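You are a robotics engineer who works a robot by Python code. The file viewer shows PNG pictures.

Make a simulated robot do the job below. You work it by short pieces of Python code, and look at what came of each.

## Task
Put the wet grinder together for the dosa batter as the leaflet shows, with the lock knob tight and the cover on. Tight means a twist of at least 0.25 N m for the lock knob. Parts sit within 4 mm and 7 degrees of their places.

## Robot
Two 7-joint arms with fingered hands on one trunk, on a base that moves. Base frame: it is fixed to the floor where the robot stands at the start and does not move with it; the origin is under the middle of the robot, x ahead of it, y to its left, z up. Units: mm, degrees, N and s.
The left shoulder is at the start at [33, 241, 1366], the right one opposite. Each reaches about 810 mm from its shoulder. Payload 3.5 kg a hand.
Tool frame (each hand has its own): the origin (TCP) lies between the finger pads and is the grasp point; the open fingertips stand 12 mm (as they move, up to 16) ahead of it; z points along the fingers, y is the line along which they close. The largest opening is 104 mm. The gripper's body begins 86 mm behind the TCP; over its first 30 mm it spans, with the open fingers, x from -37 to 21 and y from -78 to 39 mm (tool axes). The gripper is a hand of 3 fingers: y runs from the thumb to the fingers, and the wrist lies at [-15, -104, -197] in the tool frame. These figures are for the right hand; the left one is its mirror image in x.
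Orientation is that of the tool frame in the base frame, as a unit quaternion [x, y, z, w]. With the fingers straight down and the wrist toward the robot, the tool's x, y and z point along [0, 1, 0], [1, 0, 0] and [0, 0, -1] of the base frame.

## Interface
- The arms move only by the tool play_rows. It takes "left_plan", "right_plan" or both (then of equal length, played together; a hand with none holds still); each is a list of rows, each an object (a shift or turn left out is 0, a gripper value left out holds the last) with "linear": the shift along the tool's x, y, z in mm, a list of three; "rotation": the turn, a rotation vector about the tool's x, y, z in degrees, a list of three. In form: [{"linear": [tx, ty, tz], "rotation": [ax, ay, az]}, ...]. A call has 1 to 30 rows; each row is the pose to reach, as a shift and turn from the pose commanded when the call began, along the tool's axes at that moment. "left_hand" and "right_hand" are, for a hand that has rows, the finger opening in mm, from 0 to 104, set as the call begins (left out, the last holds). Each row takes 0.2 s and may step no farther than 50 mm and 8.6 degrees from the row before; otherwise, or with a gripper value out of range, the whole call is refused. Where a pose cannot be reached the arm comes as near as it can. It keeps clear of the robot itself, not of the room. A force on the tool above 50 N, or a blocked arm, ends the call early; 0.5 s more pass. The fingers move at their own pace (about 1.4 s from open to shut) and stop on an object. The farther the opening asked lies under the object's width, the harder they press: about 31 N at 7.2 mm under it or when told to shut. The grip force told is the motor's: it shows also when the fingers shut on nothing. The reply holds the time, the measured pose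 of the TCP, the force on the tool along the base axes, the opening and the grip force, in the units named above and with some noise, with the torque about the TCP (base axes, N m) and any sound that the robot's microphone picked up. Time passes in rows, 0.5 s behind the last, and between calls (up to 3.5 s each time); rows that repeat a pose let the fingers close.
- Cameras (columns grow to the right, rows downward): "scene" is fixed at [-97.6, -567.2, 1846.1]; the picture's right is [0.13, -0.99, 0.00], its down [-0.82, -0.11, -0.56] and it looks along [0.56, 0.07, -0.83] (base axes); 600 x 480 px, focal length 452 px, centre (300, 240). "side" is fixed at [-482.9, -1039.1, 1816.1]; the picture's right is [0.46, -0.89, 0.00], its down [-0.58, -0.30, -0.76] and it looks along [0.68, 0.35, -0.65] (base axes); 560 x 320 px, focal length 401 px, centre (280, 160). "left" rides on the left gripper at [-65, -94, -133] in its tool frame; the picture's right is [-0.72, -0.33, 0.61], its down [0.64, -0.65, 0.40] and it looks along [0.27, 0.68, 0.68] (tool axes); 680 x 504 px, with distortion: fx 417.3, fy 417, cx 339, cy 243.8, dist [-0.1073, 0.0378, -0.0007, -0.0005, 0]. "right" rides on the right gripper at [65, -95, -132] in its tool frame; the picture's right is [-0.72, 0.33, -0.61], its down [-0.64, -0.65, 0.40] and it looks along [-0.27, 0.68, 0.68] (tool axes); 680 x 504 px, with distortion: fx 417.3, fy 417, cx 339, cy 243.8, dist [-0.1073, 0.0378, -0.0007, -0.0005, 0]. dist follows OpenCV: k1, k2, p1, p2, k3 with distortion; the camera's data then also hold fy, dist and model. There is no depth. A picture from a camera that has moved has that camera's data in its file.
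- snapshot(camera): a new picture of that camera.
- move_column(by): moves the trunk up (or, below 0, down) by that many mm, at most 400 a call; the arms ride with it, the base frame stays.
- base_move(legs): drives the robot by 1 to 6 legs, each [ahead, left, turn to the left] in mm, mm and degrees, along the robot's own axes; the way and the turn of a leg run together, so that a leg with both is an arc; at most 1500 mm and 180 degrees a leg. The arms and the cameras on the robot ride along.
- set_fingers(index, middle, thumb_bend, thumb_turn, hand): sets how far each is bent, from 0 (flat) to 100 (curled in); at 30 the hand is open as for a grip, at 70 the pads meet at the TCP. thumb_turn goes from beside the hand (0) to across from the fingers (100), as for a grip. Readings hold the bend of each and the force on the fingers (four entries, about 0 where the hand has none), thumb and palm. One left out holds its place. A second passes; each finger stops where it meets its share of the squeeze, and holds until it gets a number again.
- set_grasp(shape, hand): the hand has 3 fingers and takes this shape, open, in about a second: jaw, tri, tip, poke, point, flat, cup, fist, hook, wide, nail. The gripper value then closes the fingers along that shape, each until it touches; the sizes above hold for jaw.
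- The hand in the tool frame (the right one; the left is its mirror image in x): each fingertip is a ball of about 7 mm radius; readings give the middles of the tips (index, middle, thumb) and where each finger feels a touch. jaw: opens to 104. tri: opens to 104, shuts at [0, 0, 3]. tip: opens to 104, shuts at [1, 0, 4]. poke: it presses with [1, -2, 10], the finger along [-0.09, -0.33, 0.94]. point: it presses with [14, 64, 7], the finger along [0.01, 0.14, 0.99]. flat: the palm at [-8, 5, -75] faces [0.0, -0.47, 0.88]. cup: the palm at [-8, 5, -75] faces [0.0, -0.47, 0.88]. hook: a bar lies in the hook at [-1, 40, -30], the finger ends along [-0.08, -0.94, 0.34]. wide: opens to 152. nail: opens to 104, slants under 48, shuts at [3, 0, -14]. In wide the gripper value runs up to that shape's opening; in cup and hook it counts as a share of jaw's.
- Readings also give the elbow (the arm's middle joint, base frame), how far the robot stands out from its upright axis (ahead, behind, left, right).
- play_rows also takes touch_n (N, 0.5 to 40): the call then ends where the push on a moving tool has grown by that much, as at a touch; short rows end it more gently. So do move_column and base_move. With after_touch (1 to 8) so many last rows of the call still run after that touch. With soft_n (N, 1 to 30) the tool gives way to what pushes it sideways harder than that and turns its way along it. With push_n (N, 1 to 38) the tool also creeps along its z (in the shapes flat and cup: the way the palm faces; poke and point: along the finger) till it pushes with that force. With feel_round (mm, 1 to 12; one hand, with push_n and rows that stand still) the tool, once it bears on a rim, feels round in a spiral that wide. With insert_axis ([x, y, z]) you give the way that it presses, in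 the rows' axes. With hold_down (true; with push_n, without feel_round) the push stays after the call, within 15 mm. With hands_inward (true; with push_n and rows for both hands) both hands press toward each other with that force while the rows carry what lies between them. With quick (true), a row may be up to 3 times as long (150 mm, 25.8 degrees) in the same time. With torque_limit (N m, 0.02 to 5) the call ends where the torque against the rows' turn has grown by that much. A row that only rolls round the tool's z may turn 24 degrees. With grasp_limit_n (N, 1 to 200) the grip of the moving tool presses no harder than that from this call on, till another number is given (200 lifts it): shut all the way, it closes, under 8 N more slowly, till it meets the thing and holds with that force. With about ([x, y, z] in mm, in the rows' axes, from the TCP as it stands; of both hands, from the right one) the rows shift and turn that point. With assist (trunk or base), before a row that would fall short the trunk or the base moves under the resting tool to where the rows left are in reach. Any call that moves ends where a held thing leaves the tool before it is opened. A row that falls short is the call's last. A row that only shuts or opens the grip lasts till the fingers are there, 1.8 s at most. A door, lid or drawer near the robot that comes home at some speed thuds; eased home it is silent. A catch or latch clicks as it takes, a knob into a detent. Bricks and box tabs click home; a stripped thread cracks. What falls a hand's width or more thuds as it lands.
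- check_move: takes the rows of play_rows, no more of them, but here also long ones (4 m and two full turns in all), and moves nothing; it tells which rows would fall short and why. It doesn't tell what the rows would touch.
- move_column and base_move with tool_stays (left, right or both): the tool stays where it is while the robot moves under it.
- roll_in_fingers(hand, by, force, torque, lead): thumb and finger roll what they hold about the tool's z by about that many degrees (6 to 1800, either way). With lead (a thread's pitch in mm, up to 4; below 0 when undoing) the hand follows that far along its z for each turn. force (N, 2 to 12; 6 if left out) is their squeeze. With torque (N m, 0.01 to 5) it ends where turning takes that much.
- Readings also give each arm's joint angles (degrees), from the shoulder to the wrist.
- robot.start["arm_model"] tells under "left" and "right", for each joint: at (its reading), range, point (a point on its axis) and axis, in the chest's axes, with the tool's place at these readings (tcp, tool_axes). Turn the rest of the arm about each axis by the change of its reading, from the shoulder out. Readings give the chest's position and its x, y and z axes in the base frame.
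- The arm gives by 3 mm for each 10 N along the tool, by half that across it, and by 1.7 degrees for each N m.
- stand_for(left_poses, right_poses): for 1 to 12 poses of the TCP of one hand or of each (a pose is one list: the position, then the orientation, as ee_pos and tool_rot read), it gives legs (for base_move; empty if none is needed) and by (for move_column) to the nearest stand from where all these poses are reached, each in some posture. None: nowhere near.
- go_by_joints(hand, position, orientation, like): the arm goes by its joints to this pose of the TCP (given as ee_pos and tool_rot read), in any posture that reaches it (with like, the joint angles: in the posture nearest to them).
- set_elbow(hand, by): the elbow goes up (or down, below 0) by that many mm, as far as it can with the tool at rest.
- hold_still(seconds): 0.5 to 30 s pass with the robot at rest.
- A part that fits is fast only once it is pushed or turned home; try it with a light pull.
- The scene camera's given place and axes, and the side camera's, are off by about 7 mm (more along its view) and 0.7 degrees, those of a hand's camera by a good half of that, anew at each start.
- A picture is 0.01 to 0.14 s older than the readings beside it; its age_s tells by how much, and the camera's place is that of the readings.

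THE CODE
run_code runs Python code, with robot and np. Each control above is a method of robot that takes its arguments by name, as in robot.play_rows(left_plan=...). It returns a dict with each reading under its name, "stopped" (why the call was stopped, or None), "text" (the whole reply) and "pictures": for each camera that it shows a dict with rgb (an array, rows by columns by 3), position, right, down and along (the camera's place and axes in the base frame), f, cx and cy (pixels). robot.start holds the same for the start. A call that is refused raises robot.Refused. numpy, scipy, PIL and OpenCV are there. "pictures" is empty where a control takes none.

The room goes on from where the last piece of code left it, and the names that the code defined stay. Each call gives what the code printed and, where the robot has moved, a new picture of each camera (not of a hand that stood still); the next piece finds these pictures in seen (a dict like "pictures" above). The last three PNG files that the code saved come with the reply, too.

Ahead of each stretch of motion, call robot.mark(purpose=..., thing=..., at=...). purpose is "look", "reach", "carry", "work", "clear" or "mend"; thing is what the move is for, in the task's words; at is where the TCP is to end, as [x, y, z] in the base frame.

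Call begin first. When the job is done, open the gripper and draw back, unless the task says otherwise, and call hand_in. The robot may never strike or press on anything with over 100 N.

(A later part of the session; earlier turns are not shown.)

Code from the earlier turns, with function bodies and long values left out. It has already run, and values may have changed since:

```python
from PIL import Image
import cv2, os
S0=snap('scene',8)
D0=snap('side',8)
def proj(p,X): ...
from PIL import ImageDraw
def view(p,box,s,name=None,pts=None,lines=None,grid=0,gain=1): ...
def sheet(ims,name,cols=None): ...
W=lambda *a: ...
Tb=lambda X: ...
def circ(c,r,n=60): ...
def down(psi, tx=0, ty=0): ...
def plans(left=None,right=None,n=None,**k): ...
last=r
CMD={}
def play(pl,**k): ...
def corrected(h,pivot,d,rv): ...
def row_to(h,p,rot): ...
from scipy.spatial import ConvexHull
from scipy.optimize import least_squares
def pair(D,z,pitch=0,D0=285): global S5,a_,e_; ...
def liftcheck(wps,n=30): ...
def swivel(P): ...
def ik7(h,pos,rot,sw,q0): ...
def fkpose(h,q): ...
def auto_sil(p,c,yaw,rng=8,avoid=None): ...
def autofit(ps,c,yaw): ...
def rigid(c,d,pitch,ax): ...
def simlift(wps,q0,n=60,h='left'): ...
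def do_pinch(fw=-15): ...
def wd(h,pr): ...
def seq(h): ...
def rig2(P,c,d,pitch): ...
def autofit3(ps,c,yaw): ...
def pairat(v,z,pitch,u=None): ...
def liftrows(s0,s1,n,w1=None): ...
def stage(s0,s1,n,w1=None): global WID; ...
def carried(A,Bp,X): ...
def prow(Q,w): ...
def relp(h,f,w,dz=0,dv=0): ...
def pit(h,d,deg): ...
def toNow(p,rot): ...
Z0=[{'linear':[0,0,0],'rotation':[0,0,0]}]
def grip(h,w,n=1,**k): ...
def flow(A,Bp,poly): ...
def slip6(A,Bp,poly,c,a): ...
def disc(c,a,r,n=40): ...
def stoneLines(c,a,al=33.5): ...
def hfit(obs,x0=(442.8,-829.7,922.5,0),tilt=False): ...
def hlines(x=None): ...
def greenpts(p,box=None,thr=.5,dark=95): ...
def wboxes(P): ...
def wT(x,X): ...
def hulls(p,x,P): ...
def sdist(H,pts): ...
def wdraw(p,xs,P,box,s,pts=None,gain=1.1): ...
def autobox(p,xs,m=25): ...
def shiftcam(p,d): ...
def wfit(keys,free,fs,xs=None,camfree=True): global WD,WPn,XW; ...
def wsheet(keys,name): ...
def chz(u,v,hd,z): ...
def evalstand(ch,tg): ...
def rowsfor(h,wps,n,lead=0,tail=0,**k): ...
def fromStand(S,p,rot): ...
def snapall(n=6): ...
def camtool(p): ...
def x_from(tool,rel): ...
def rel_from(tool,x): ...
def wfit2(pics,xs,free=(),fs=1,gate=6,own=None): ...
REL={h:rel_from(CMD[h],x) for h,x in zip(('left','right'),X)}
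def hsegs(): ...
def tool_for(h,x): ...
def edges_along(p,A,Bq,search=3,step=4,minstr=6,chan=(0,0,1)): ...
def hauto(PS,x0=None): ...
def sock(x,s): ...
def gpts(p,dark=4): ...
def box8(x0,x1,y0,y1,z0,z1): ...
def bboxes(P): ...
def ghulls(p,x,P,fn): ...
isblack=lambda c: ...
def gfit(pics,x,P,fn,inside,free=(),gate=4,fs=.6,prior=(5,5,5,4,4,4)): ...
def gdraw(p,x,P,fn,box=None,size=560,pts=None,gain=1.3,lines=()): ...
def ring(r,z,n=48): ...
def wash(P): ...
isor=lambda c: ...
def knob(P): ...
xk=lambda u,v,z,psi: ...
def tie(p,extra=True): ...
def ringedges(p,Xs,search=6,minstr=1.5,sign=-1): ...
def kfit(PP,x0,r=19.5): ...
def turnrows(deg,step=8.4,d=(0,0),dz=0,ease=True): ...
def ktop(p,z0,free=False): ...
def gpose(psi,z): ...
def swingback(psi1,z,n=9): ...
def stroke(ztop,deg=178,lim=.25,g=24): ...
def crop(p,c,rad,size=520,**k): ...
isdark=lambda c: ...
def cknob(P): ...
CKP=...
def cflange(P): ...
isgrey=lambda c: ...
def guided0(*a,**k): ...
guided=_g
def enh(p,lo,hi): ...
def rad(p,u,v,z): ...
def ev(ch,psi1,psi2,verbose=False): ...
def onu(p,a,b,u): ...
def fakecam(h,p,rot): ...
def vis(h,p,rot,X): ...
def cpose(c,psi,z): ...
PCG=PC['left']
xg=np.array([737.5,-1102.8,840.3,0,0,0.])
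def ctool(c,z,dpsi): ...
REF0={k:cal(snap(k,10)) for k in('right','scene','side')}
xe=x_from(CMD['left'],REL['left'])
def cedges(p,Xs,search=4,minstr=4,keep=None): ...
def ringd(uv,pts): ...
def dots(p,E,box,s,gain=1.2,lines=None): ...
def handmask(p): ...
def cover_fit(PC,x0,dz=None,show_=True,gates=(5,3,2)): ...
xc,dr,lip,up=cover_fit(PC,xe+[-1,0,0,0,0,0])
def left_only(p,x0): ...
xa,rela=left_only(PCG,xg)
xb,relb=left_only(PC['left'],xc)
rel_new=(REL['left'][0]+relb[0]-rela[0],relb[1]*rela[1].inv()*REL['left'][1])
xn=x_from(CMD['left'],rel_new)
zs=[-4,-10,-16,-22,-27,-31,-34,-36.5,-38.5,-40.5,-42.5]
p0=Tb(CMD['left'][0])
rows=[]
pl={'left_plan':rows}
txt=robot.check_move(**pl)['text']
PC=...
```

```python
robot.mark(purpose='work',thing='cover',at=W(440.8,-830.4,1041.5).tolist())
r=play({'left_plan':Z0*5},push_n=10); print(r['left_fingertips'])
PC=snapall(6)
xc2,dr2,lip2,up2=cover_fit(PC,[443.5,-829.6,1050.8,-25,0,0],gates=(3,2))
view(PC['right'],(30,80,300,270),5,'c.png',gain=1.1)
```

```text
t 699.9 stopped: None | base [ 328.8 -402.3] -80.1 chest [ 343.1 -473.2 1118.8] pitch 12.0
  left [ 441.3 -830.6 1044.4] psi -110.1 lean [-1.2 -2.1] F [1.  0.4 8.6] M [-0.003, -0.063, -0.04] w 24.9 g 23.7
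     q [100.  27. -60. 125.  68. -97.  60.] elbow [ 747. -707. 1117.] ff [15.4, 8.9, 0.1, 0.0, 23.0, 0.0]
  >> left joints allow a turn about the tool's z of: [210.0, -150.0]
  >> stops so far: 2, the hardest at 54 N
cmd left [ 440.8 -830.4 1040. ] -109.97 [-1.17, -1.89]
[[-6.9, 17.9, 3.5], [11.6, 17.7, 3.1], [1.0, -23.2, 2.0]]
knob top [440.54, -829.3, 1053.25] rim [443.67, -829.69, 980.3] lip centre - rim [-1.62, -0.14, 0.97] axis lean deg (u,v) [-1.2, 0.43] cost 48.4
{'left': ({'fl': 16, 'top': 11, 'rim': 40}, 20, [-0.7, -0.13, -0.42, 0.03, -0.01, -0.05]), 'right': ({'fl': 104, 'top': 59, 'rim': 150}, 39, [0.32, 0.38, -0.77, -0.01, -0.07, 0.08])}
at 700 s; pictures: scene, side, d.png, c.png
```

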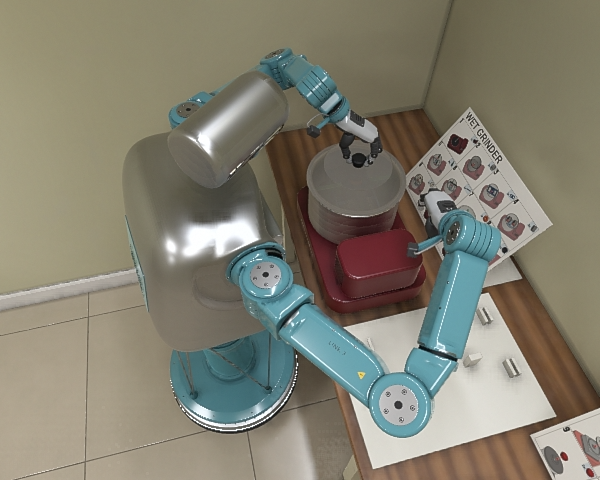

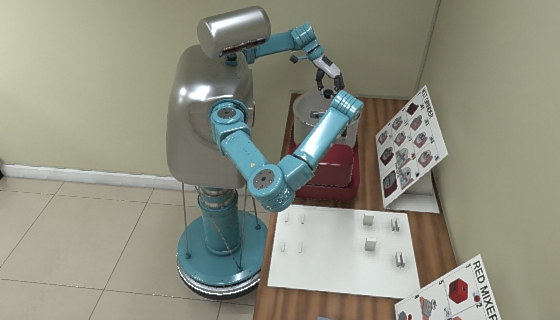

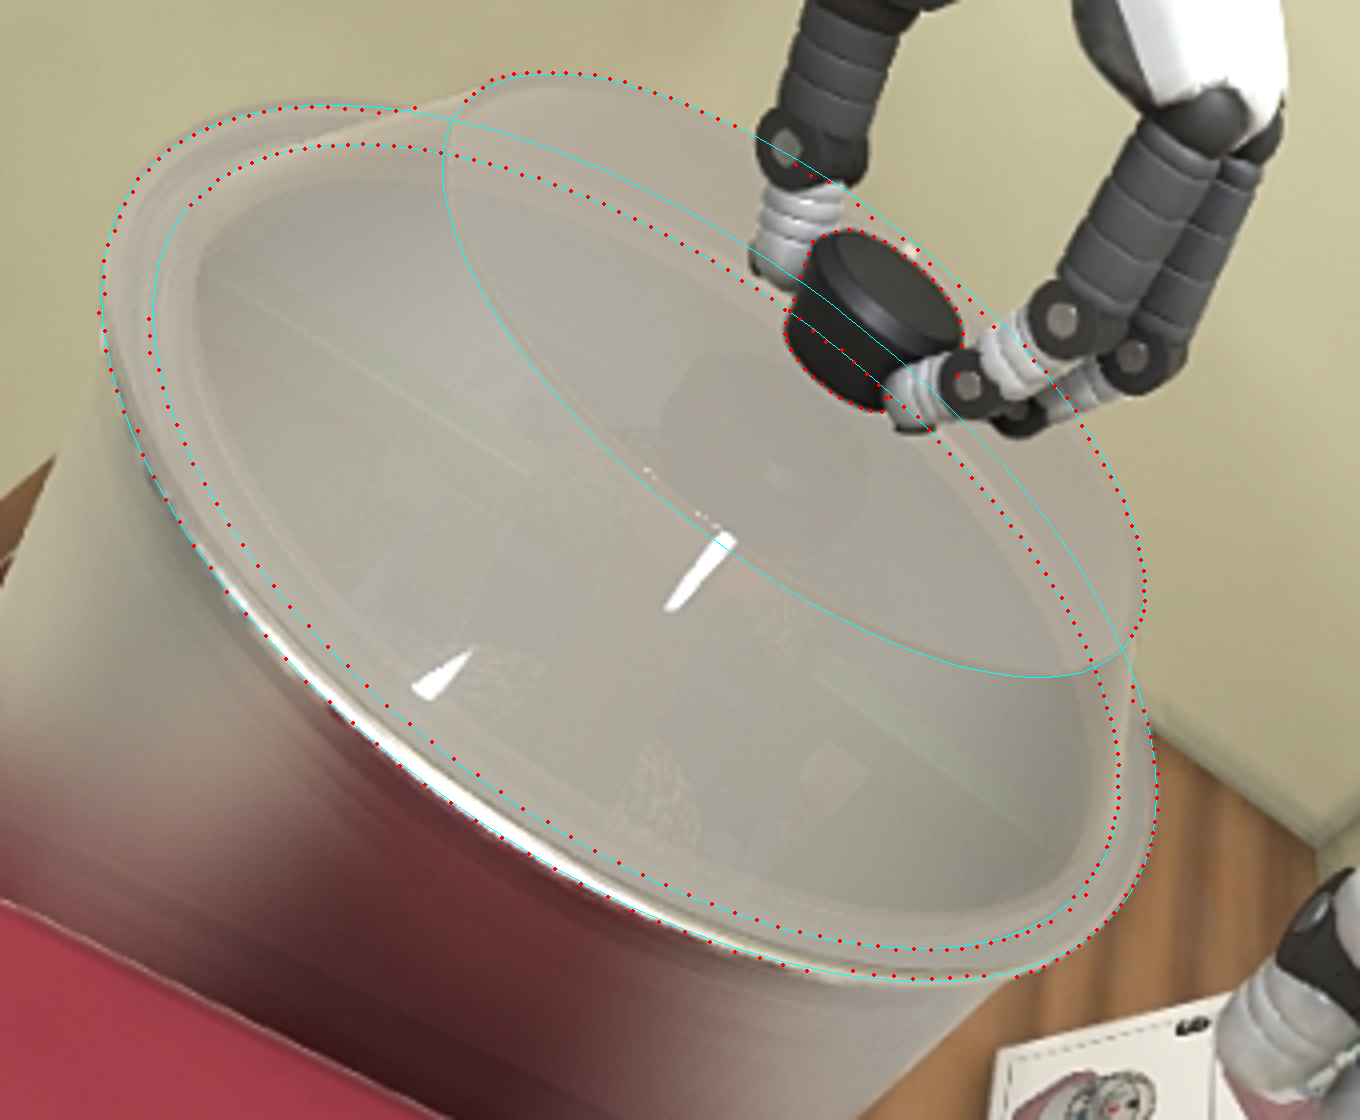

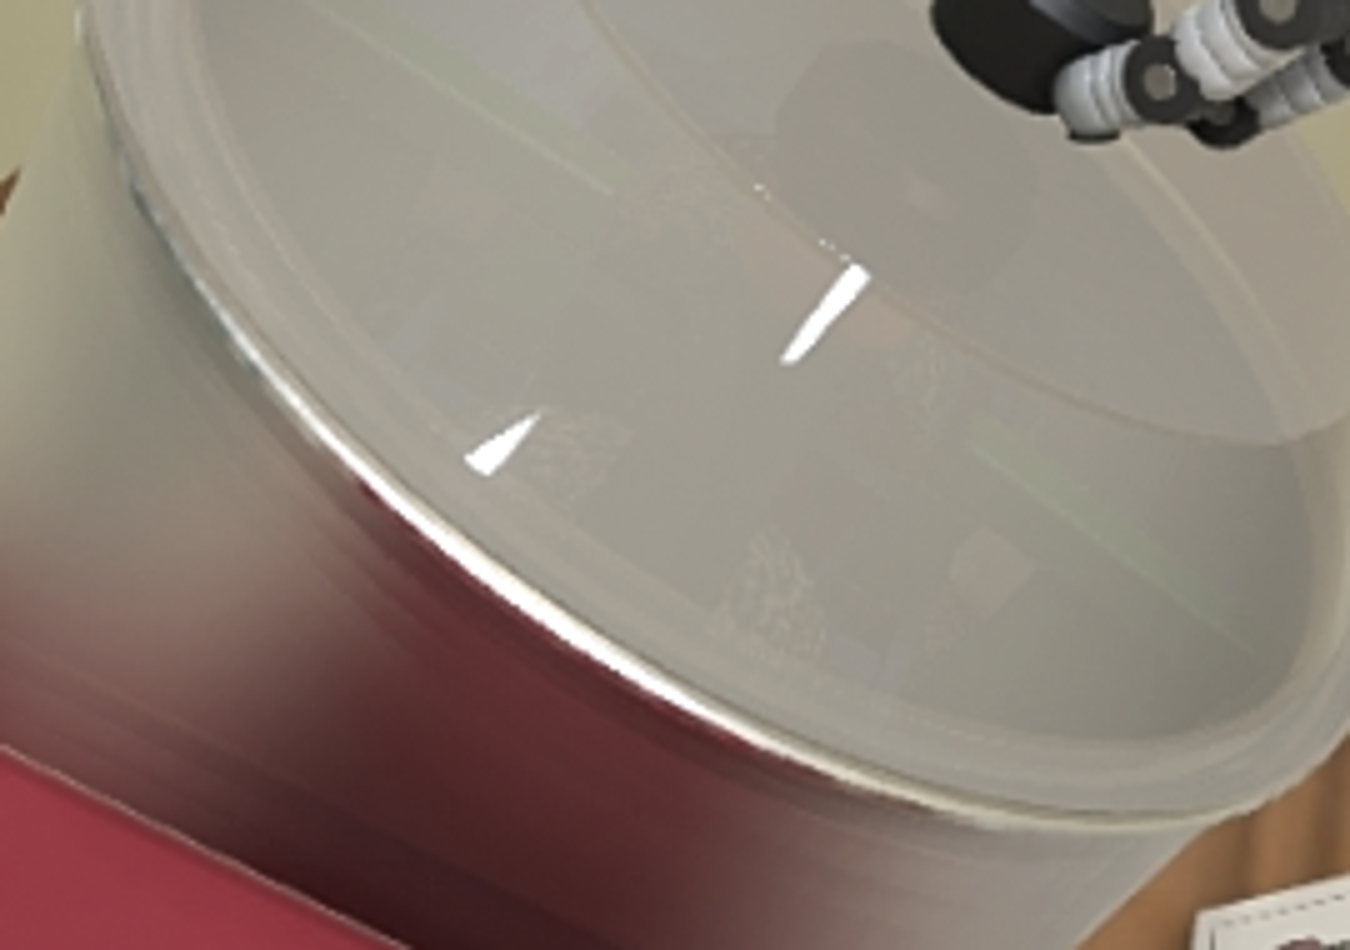

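```python
def cover_fit2(PC,x0,keys=('left','right','scene'),rimref=None):
    cams={k:PC[k] for k in keys}; x=np.array(x0,float); dr=np.array([443.6,-829.6,980.]); D={k:np.zeros(6) for k in cams}
    def curves(x,dr): return {'fl':wT(x,ring(127.8,-68.6,160)),'top':wT(x,ring(85.7,-22.4,140)),'rim':W(ring(119.4,-.2,160)+dr)}
    for gate in (3,2):
        obs={}; kn={}
        for k in cams:
            q=shiftcam(cams[k],D[k]); C=curves(x,dr); M=handmask(q); free=lambda a,i: M[int(a[1]),int(a[0])]==0
            cen=Tb(q['position'])[:2]-x[:2]; cen/=np.linalg.norm(cen)
            def facing(Xs): d=Tb(Xs)[:,:2]-x[:2]; return (d/np.linalg.norm(d,axis=1)[:,None])@cen
            Ht=ConvexHull(proj(q,C['top'])); Hf=ConvexHull(proj(q,C['fl'])); ins=lambda H,a: (H.equations[:,:2]@a+H.equations[:,2]).max()
            ff=facing(C['fl']); ft=facing(C['top'])
            obs[k]={'fl':cedges(q,C['fl'],gate,2.5,lambda a,i: free(a,i) and ins(Ht,a)>(8 if k!='scene' else 3) and -.9<ff[i]<.15),
                    'top':cedges(q,C['top'],gate,2.5,lambda a,i: free(a,i) and ins(Hf,a)>2.5)}
            if k in('right','scene'):
                q0=dict(q); q0['rgb']=REF0[k]['rgb']; obs[k]['rim']=cedges(q0,C['rim'],gate,10 if k=='right' else 8)
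            kn[k]=guided(q,ghulls(q,x,CKP,cknob),gate,lambda c: c.max()<(50 if k=='left' else 80),contrast=40)
        def res(z):
            X=np.r_[z[:3],x[3],z[3:5]]; C=curves(X,z[5:8]); out=[]
            for j,k in enumerate(cams):
                d=z[8+6*j:14+6*j]; q=shiftcam(cams[k],d)
                for nm,E in obs[k].items():
                    if E: r_=ringd(proj(q,C[nm]),np.array([e[1] for e in E])); out.append(np.sign(r_)*.5*np.sqrt(np.log1p((r_/.5)**2)))
                if len(kn[k]): r_=sdist(ghulls(q,X,CKP,cknob),kn[k]); out.append(np.sign(r_)*.5*np.sqrt(np.log1p((r_/.5)**2)))
                out.append(d/([1,1,1,.2,.2,.2] if k!='scene' else [3,3,3,.2,.2,.2]))
            return np.concatenate(out+[(z[5:8]-[443.6,-829.6,980])/.3])
        s=least_squares(res,np.concatenate([x[:3],x[4:],dr]+[D[k] for k in cams]),x_scale='jac',max_nfev=25); z=s.x
        x=np.r_[z[:3],x[3],z[3:5]]; dr=z[5:8]; D={k:z[8+6*j:14+6*j] for j,k in enumerate(cams)}
    fl=Tb(wT(x,np.array([[0,0,-70.]])))[0]; up=Tb(wT(x,np.array([[0,0,100.]])))[0]-x[:3]
    print('knob top',x[:3].round(2).tolist(),'rim',dr.round(2).tolist(),'flange underside - rim',(fl-dr).round(2).tolist(),'lean',np.degrees(up[:2]/100).round(2).tolist(),'cost',round(s.cost,1))
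    print({k:({n:len(E) for n,E in obs[k].items()},len(kn[k]),D[k].round(2).tolist()) for k in cams})
    return x,dr,{k:shiftcam(cams[k],D[k]) for k in cams},obs,kn
xs,drs,cs,obs,kn=cover_fit2(PC,[443.3,-829.5,1051.6,-25,0,0])
print(xs)
def cl2(x): return [wT(x,np.r_[ring(r_,z_,90),ring(r_,z_,90)[:1]]) for r_,z_ in((127.8,-68.6),(85.7,-22.4))]
dots(cs['right'],obs['right']['fl']+obs['right']['top'],(20,0,360,280),4,lines=cl2(xs)).save('c.png')
sheet([view(p_,b,10,gain=1.1) for b in((35,60,105,170),(230,170,320,260)) for p_ in(REF0['right'],PC['right'])],'d.png',2)
```

```text
knob top [444.2, -829.2, 1052.95] rim [443.62, -829.64, 980.16] flange underside - rim [0.48, -0.01, 2.8] lean [0.08, 0.37] cost 29.2
{'left': ({'fl': 11, 'top': 15}, 47, [-0.41, -0.11, -1.03, 0.06, -0.0, -0.03]), 'right': ({'fl': 32, 'top': 64, 'rim': 149}, 40, [0.02, 0.35, -0.52, -0.02, -0.04, 0.09]), 'scene': ({'fl': 47, 'top': 0, 'rim': 156}, 16, [-0.08, 0.65, -1.9, -0.02, 0.02, 0.04])}
[ 444.2 -829.2 1053.   -25.    -0.4   -0.1]
at 700 s; pictures: c.png
```

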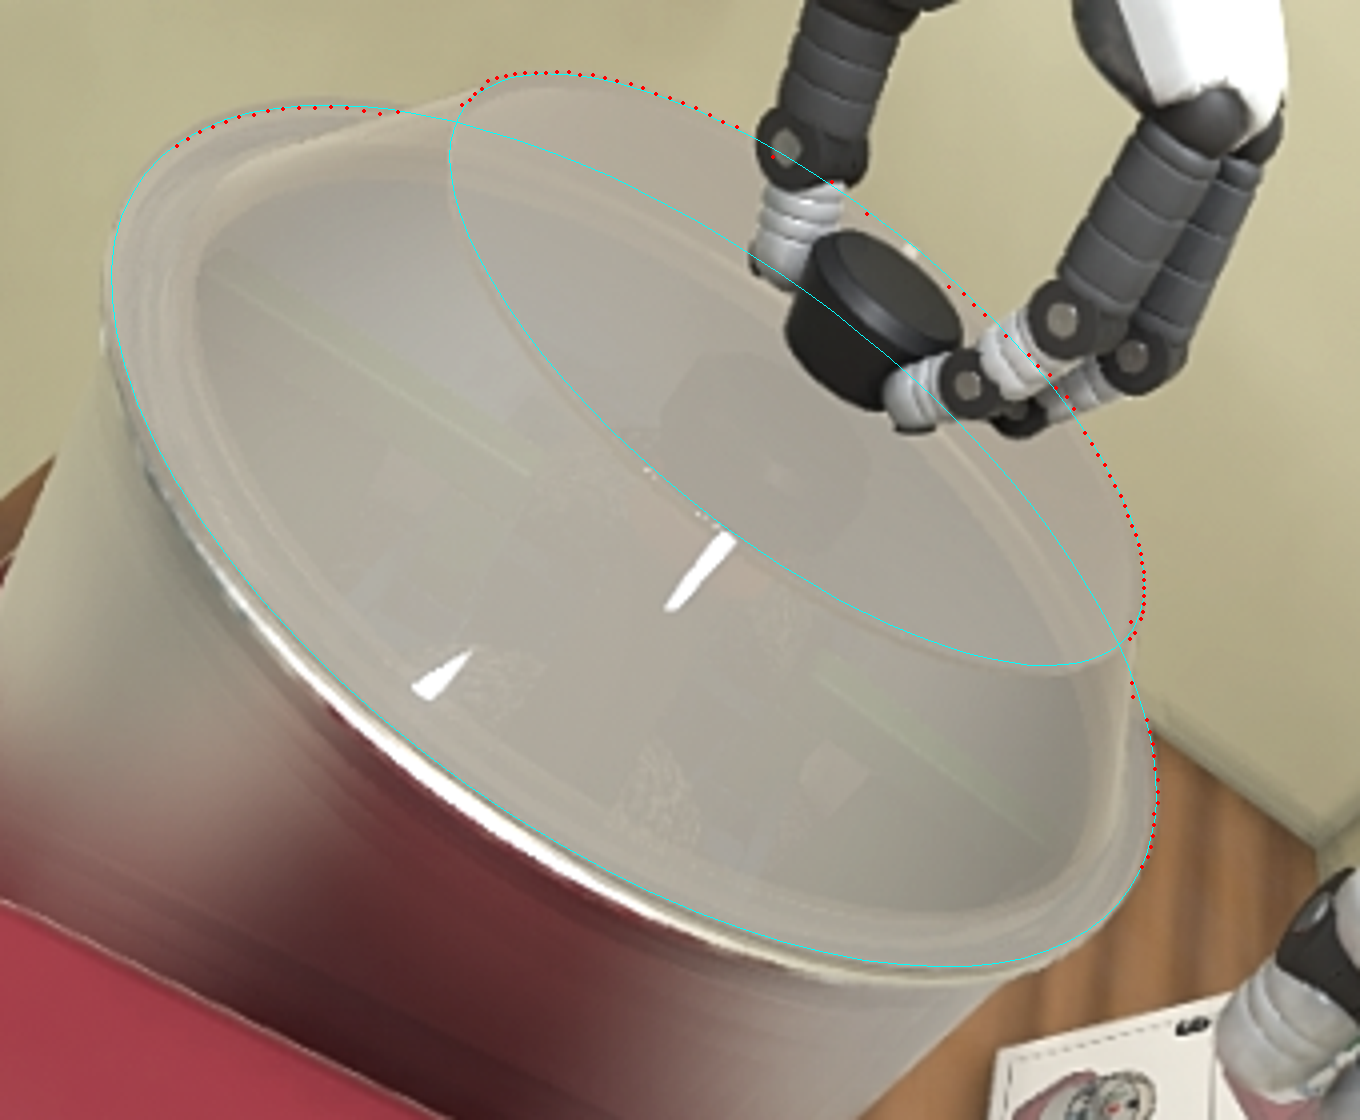

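```python
qr=cs['right']
def unwrap(p,img,z,angs,rs):
    A,Rr=np.meshgrid(np.radians(angs),rs); X=W(np.c_[443.6+(Rr*np.cos(A)).ravel(),-829.6+(Rr*np.sin(A)).ravel(),np.full(A.size,z)]); uv=proj(p,X).astype(np.float32).reshape(*A.shape,2)
    return cv2.remap(img,uv[...,0],uv[...,1],cv2.INTER_CUBIC)
angs=np.arange(0,360,.25); rs=np.arange(108,136,.1)
a=unwrap(qr,REF0['right']['rgb'],981,angs,rs); b=unwrap(qr,PC['right']['rgb'],981,angs,rs)
im=Image.fromarray(np.r_[a,np.zeros((6,len(angs),3),np.uint8),b]); d=ImageDraw.Draw(im)
for off in(0,len(rs)+6):
    for r_ in range(110,136,5):
        y=off+(r_-108)*10; d.text((2,y-5),str(r_),fill=(255,0,0))
        for x_ in range(0,1440,120): d.line([(x_+25,y),(x_+35,y)],fill=(255,0,0))
for x_ in range(0,360,30): d.text((x_*4+2,0),str(x_),fill=(0,0,255))
im.save('c.png'); print(Tb(qr['position']))
sheet([view(p_,b_,7,gain=1.1) for b_ in((35,60,125,150),(230,170,320,260)) for p_ in(REF0['right'],PC['right'])],'e.png',2)
```

```text
[  88.5 -795.8 1191.5]
at 700 s; pictures: c.png, e.png
```

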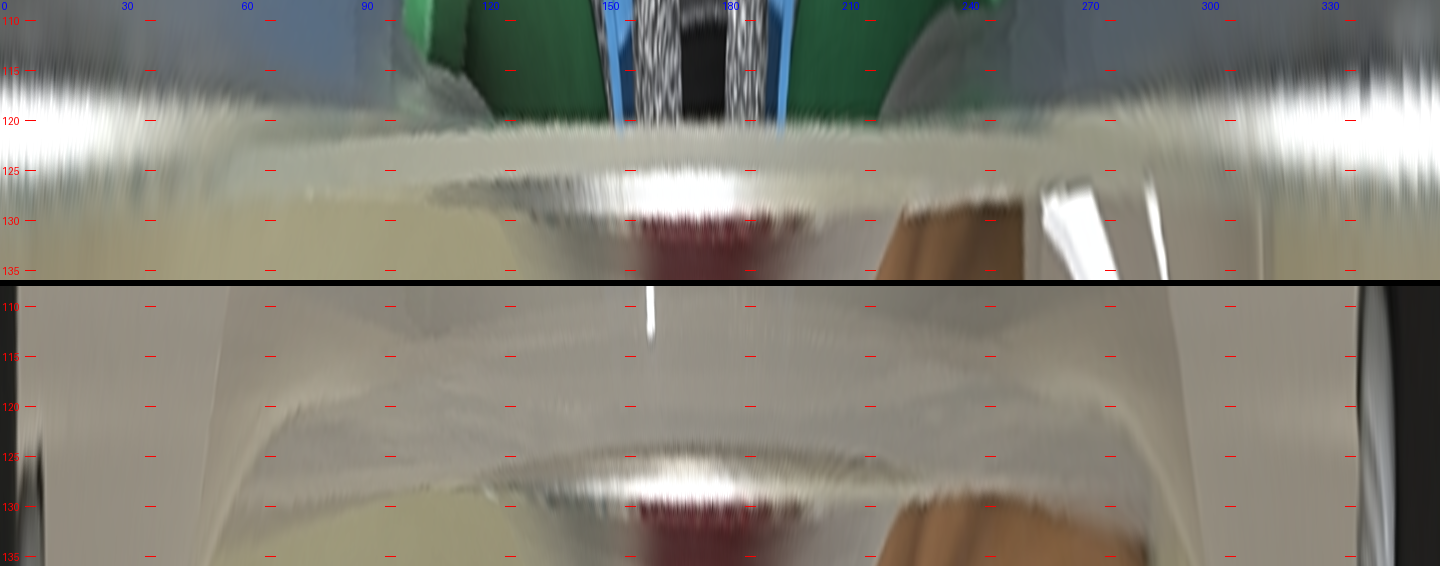

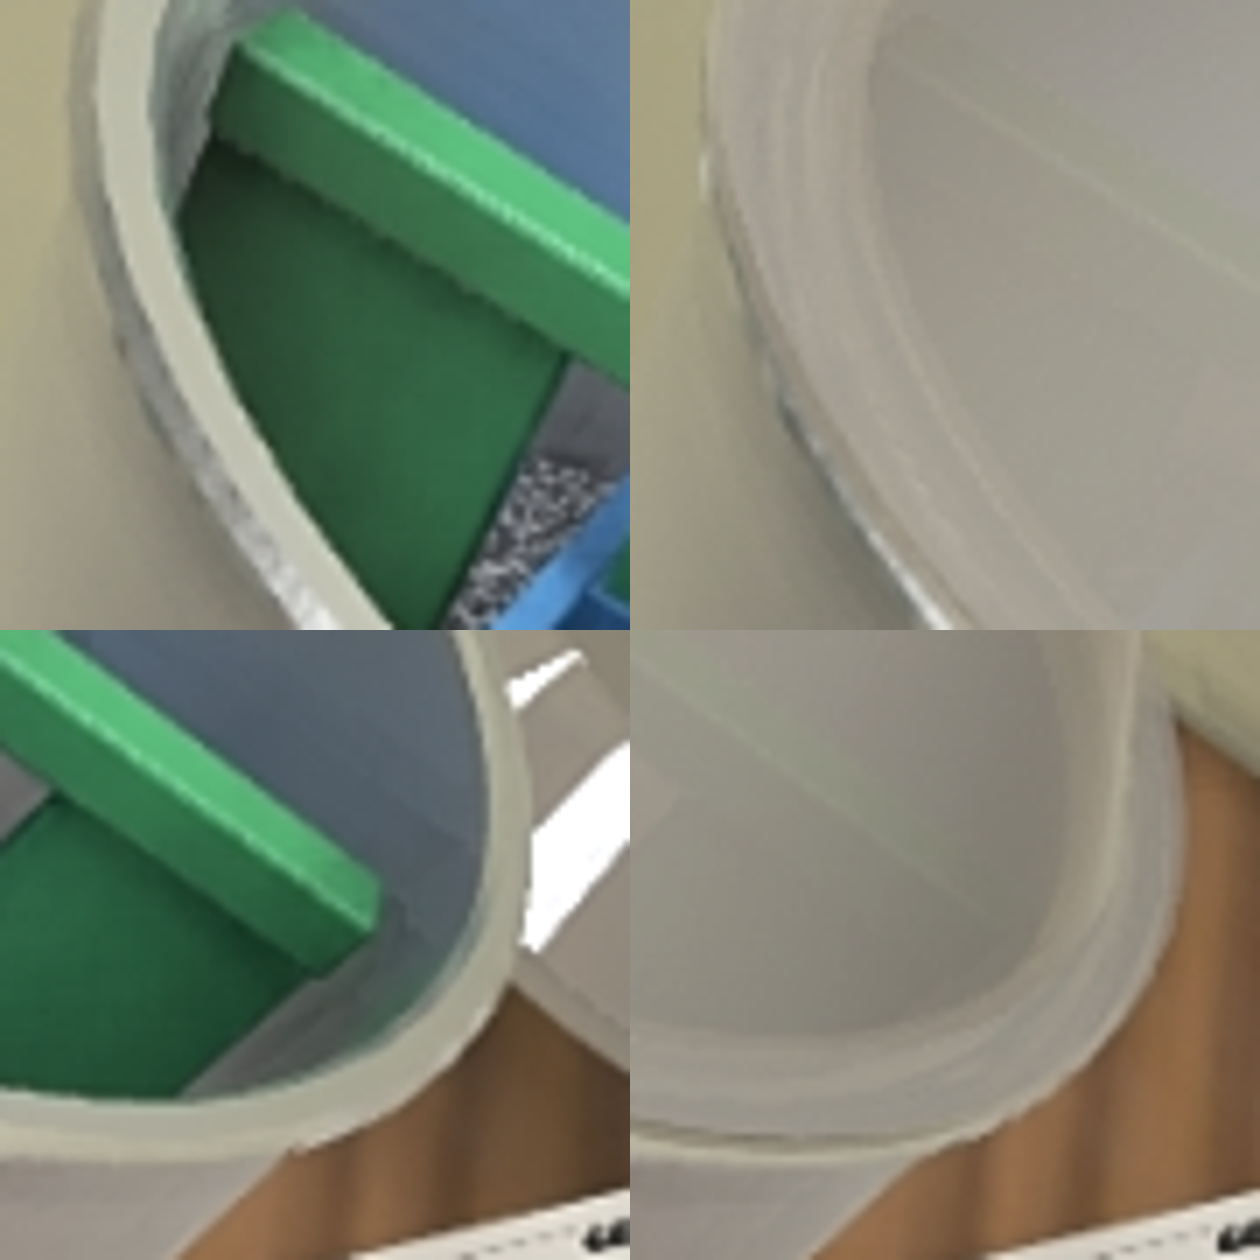

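```python
p0=Tb(CMD['left'][0]); rot0=CMD['left'][1]
endp=np.array([600,-870,1140.])
pl=plans(left=[(p0+[0,0,30],None),(p0+[25,-6,75],None),(endp,down(-110,-2))],v=34)
pl={'left_plan':[row_to('left',p0+[0,0,3.3],rot0),row_to('left',p0+[0,0,4],rot0),row_to('left',p0+[0,0,5],rot0)]+pl['left_plan']}
print([Tb(CMD['left'][0]+rot0.apply(r_['linear'])).round().tolist() for r_ in pl['left_plan']])
txt=robot.check_move(**pl)['text']; print(txt)
if txt.startswith('every row'):
    robot.mark(purpose='clear',thing='cover',at=W(endp).tolist())
    r=play(pl,left_hand=72)
    PF=snapall(8)
    xs,drs,cs,obs,kn=cover_fit2(PF,[444,-829.5,1052.8,-25,0,0],keys=('right','scene'))
    view(PF['right'],(20,0,360,280),4,'c.png')
    view(PF['scene'],(270,100,470,320),5,'d.png')
```

```text
[[441.0, -830.0, 1043.0], [441.0, -830.0, 1044.0], [441.0, -830.0, 1045.0], [441.0, -830.0, 1048.0], [441.0, -830.0, 1072.0], [454.0, -834.0, 1104.0], [474.0, -839.0, 1119.0], [498.0, -844.0, 1128.0], [527.0, -852.0, 1134.0], [561.0, -860.0, 1139.0], [590.0, -867.0, 1140.0], [600.0, -870.0, 1140.0]]
every row is in reach
left fingertips at the last pose, as now bent (base frame): [[872.0, -606.0, 1137.0], [890.0, -606.0, 1138.0], [879.0, -565.0, 1137.0]]
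t 703.5 stopped: None | base [ 328.8 -402.3] -80.1 chest [ 343.5 -473.7 1114.1] pitch 12.2
  left [ 601.5 -870.  1139.6] psi -110.1 lean [-0.7 -1.9] F [-0.2 -0.2  1. ] M [0.02, 0.024, 0.03] w 70.5 g 0.1
     q [107.  45. -50. 106.  85. -97.  29.] elbow [ 819. -642. 1151.] ff [0.0, 0.1, 0.0, 0.0, 0.0, 0.0]
  >> left joints allow a turn about the tool's z of: [100.0, -150.0]
  >> stops so far: 2, the hardest at 54 N
knob top [442.84, -828.9, 1053.1] rim [443.59, -829.65, 980.1] flange underside - rim [-0.61, 0.51, 3.0] lean [-0.11, 0.2] cost 21.9
{'right': ({'fl': 31, 'top': 79, 'rim': 149}, 46, [-0.12, 0.51, -0.83, -0.01, -0.05, 0.12]), 'scene': ({'fl': 47, 'top': 0, 'rim': 156}, 16, [0.23, 0.48, -2.46, -0.01, 0.02, 0.04])}
at 703 s; pictures: scene, left, side, c.png, d.png
```

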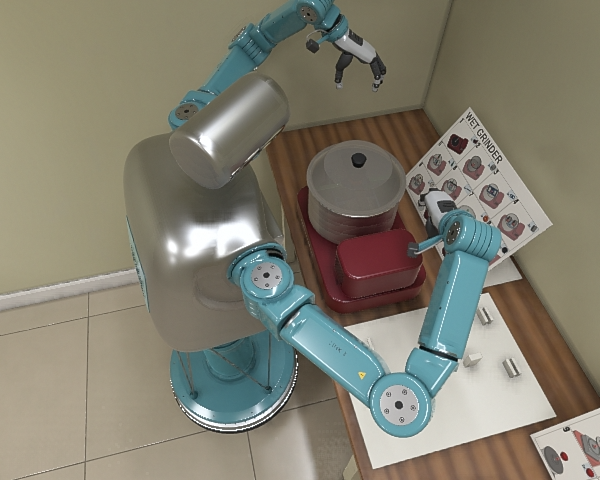

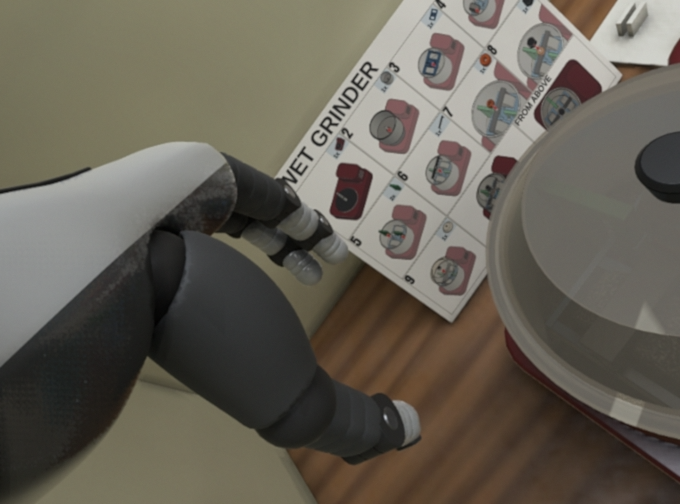

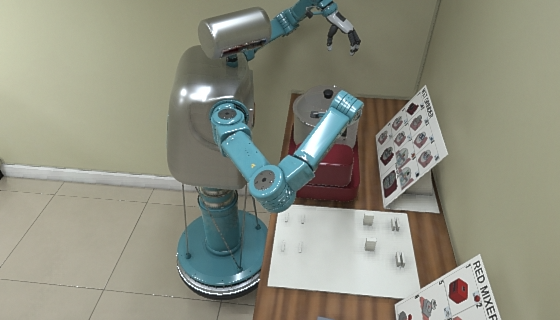

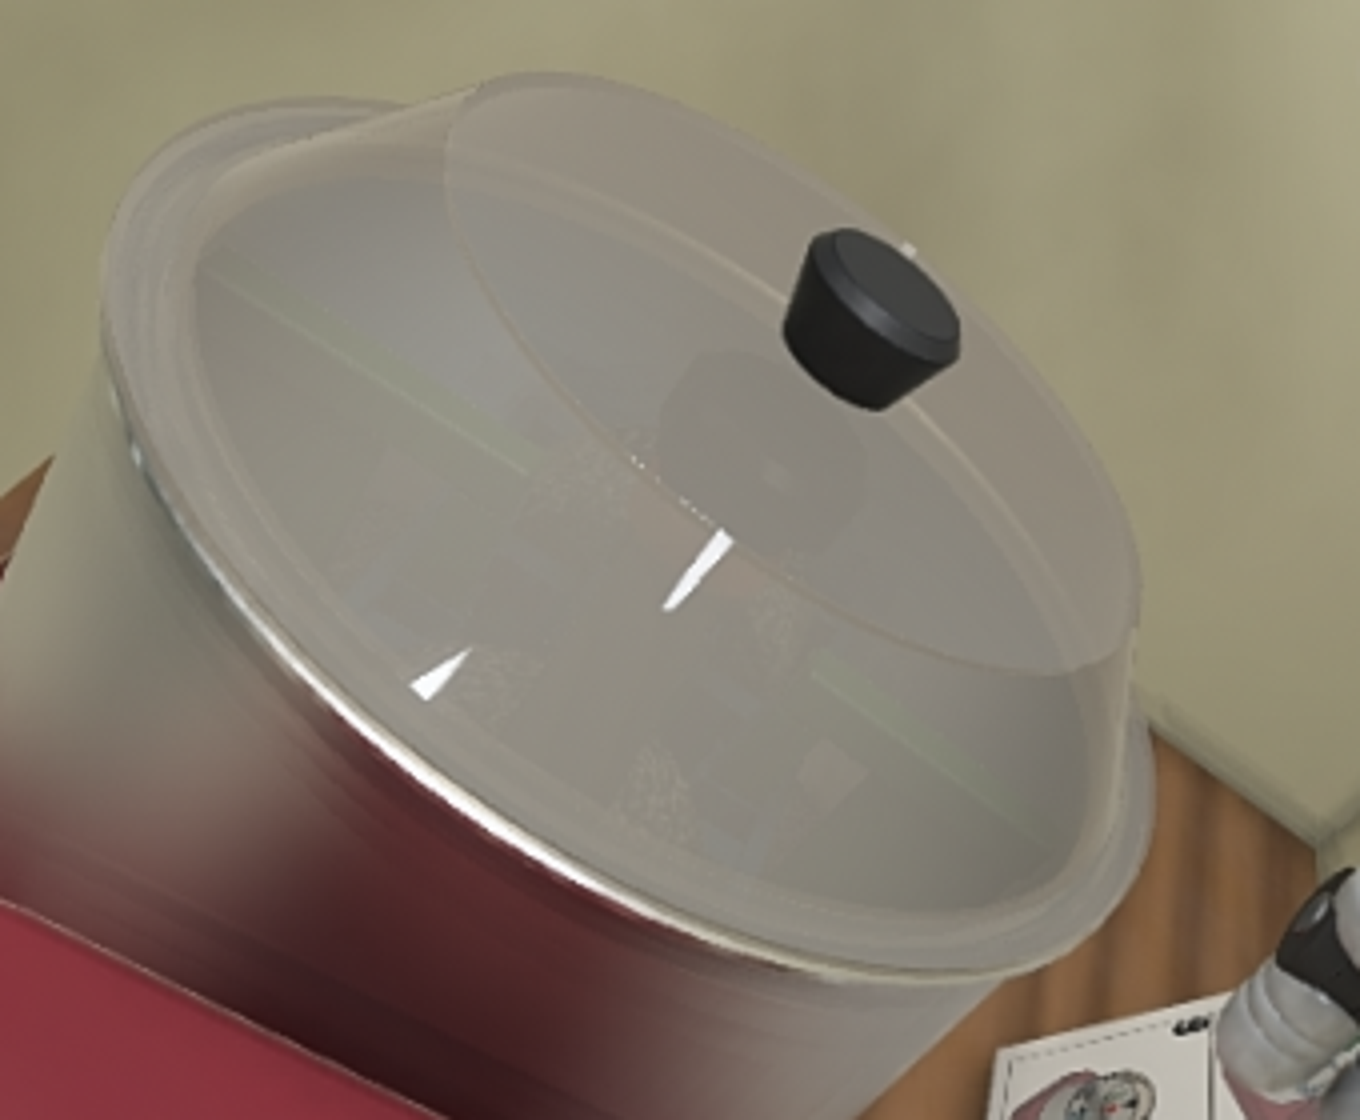

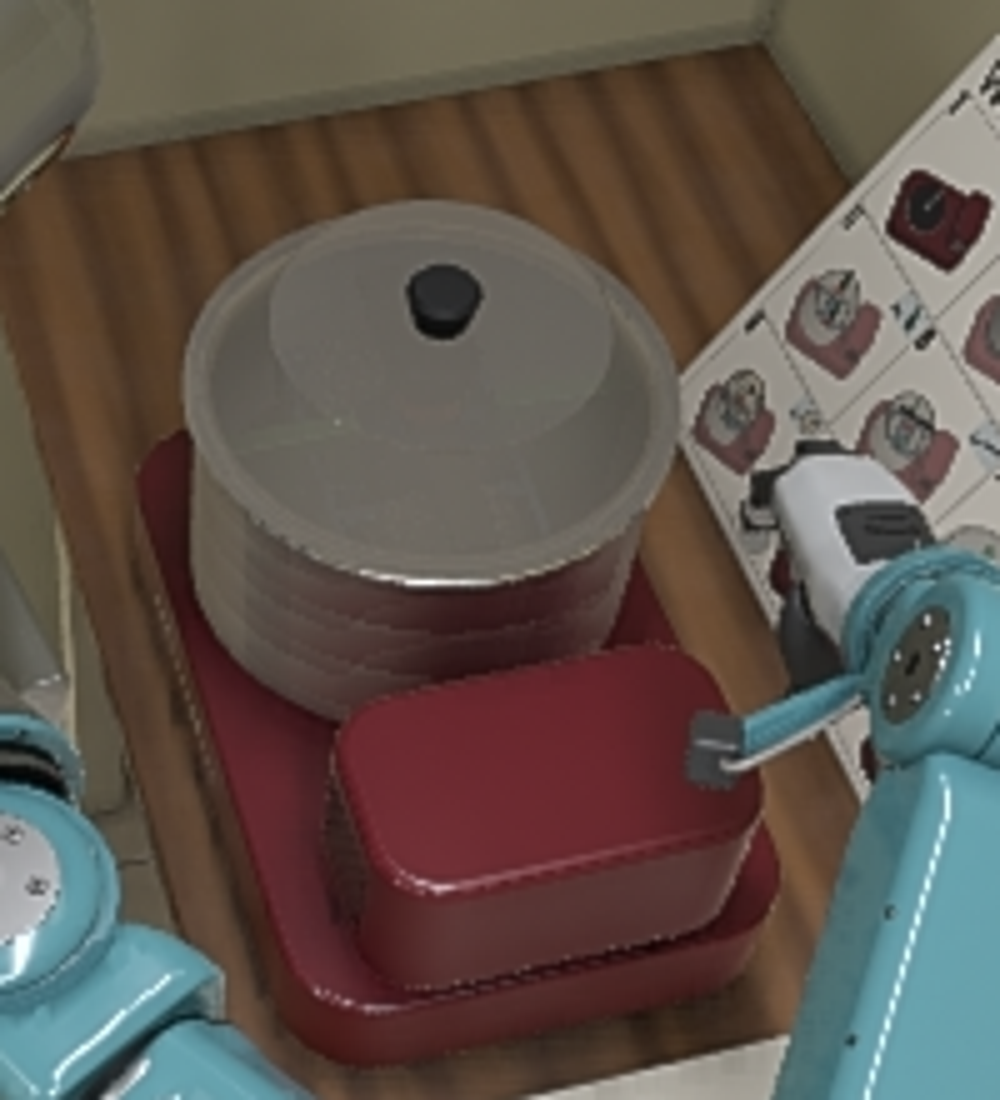

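```python
pl_=PF['left']
view(pl_,(470,50,680,450),3,'c.png',gain=1.5,lines=[circ((443.6,-829.6,985),128,120)])
sheet([Image.fromarray(S0['rgb']),Image.fromarray(PF['scene']['rgb'])],'d.png')
sheet([Image.fromarray(D0['rgb']),Image.fromarray(PF['side']['rgb'])],'e.png')
xs,drs,cs,obs,kn=cover_fit2({**PF,'left':{**pl_,'cam':'leftfree'}},xs,keys=('left','right','scene'))
print(last['left_gripper_width'],last['right_gripper_width'],last['left_finger forces'],last['right_finger forces'])
```

```text
knob top [443.7, -828.8, 1052.88] rim [443.64, -829.65, 980.13] flange underside - rim [0.07, 0.4, 2.76] lean [-0.0, 0.37] cost 23.8
{'left': ({'fl': 22, 'top': 7}, 35, [-0.54, -0.3, -0.47, 0.12, 0.06, -0.02]), 'right': ({'fl': 29, 'top': 79, 'rim': 150}, 46, [-0.06, 0.59, -0.68, -0.05, -0.05, 0.14]), 'scene': ({'fl': 47, 'top': 0, 'rim': 156}, 16, [0.05, 0.69, -2.21, -0.03, 0.02, 0.05])}
70.5 70.9 [0.0, 0.1, 0.0, 0.0, 0.0, 0.0] [0.0, 0.1, 0.0, 0.0, 0.1, 0.0]
at 703 s; pictures: c.png, d.png, e.png
```

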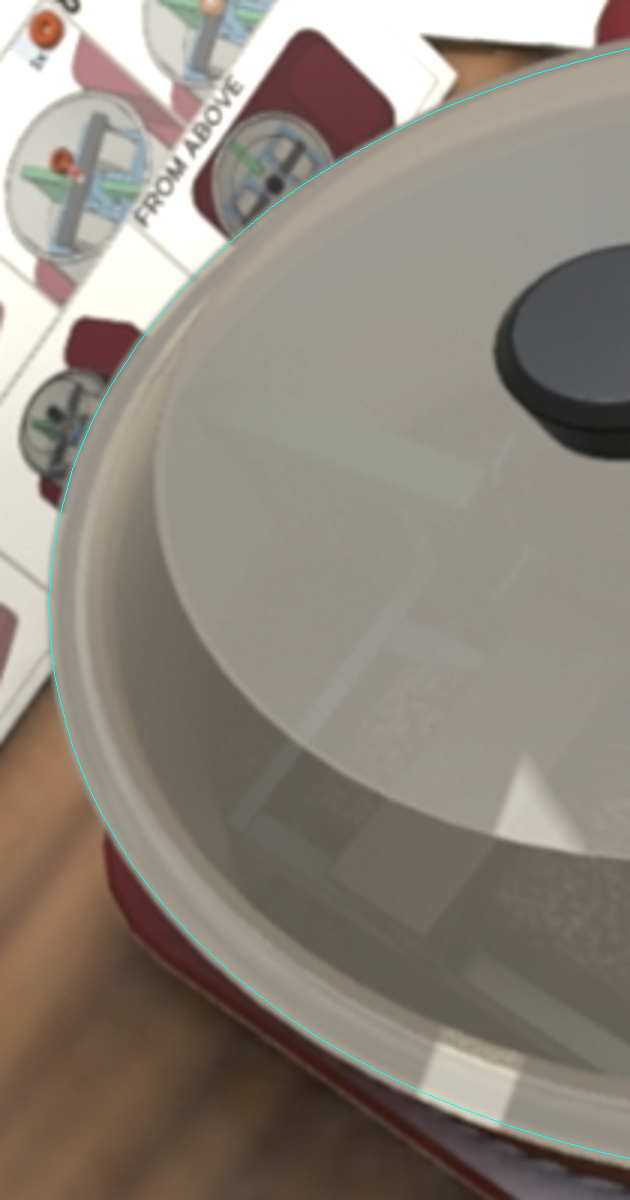

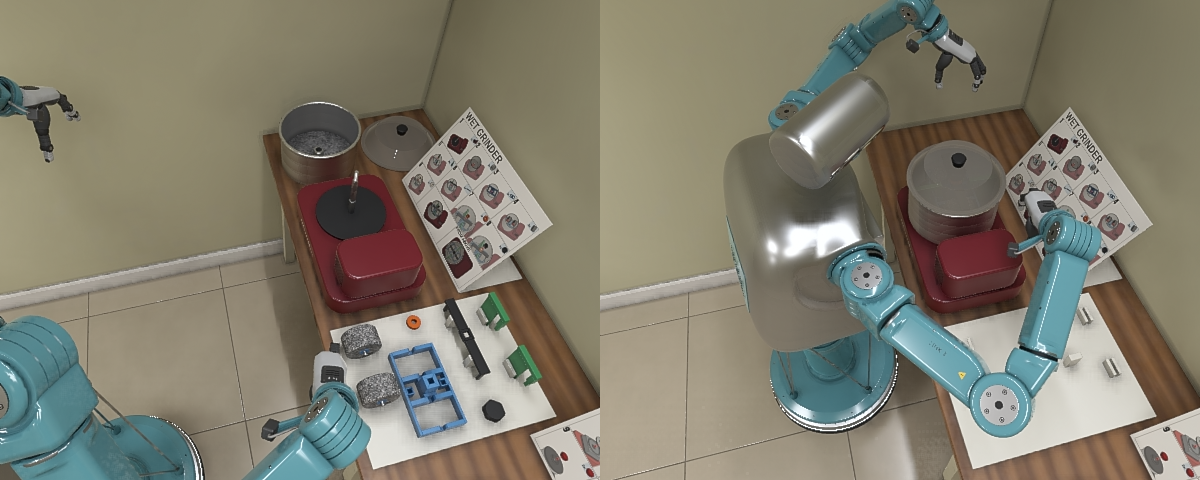

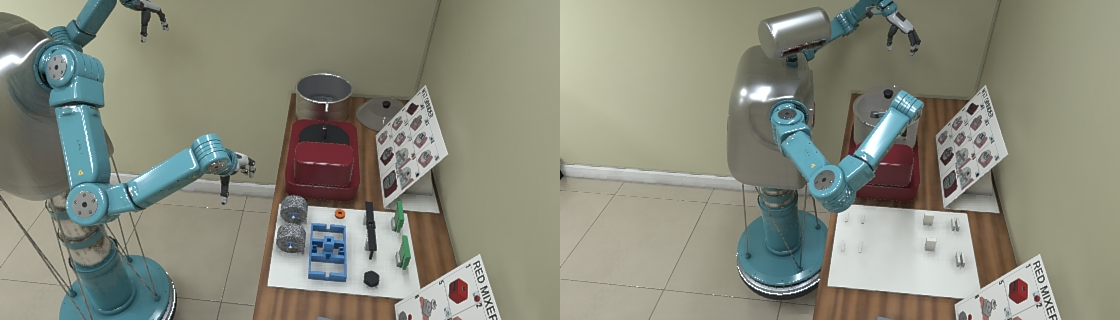

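Request:
hand_in()

```text
Handed in.
```

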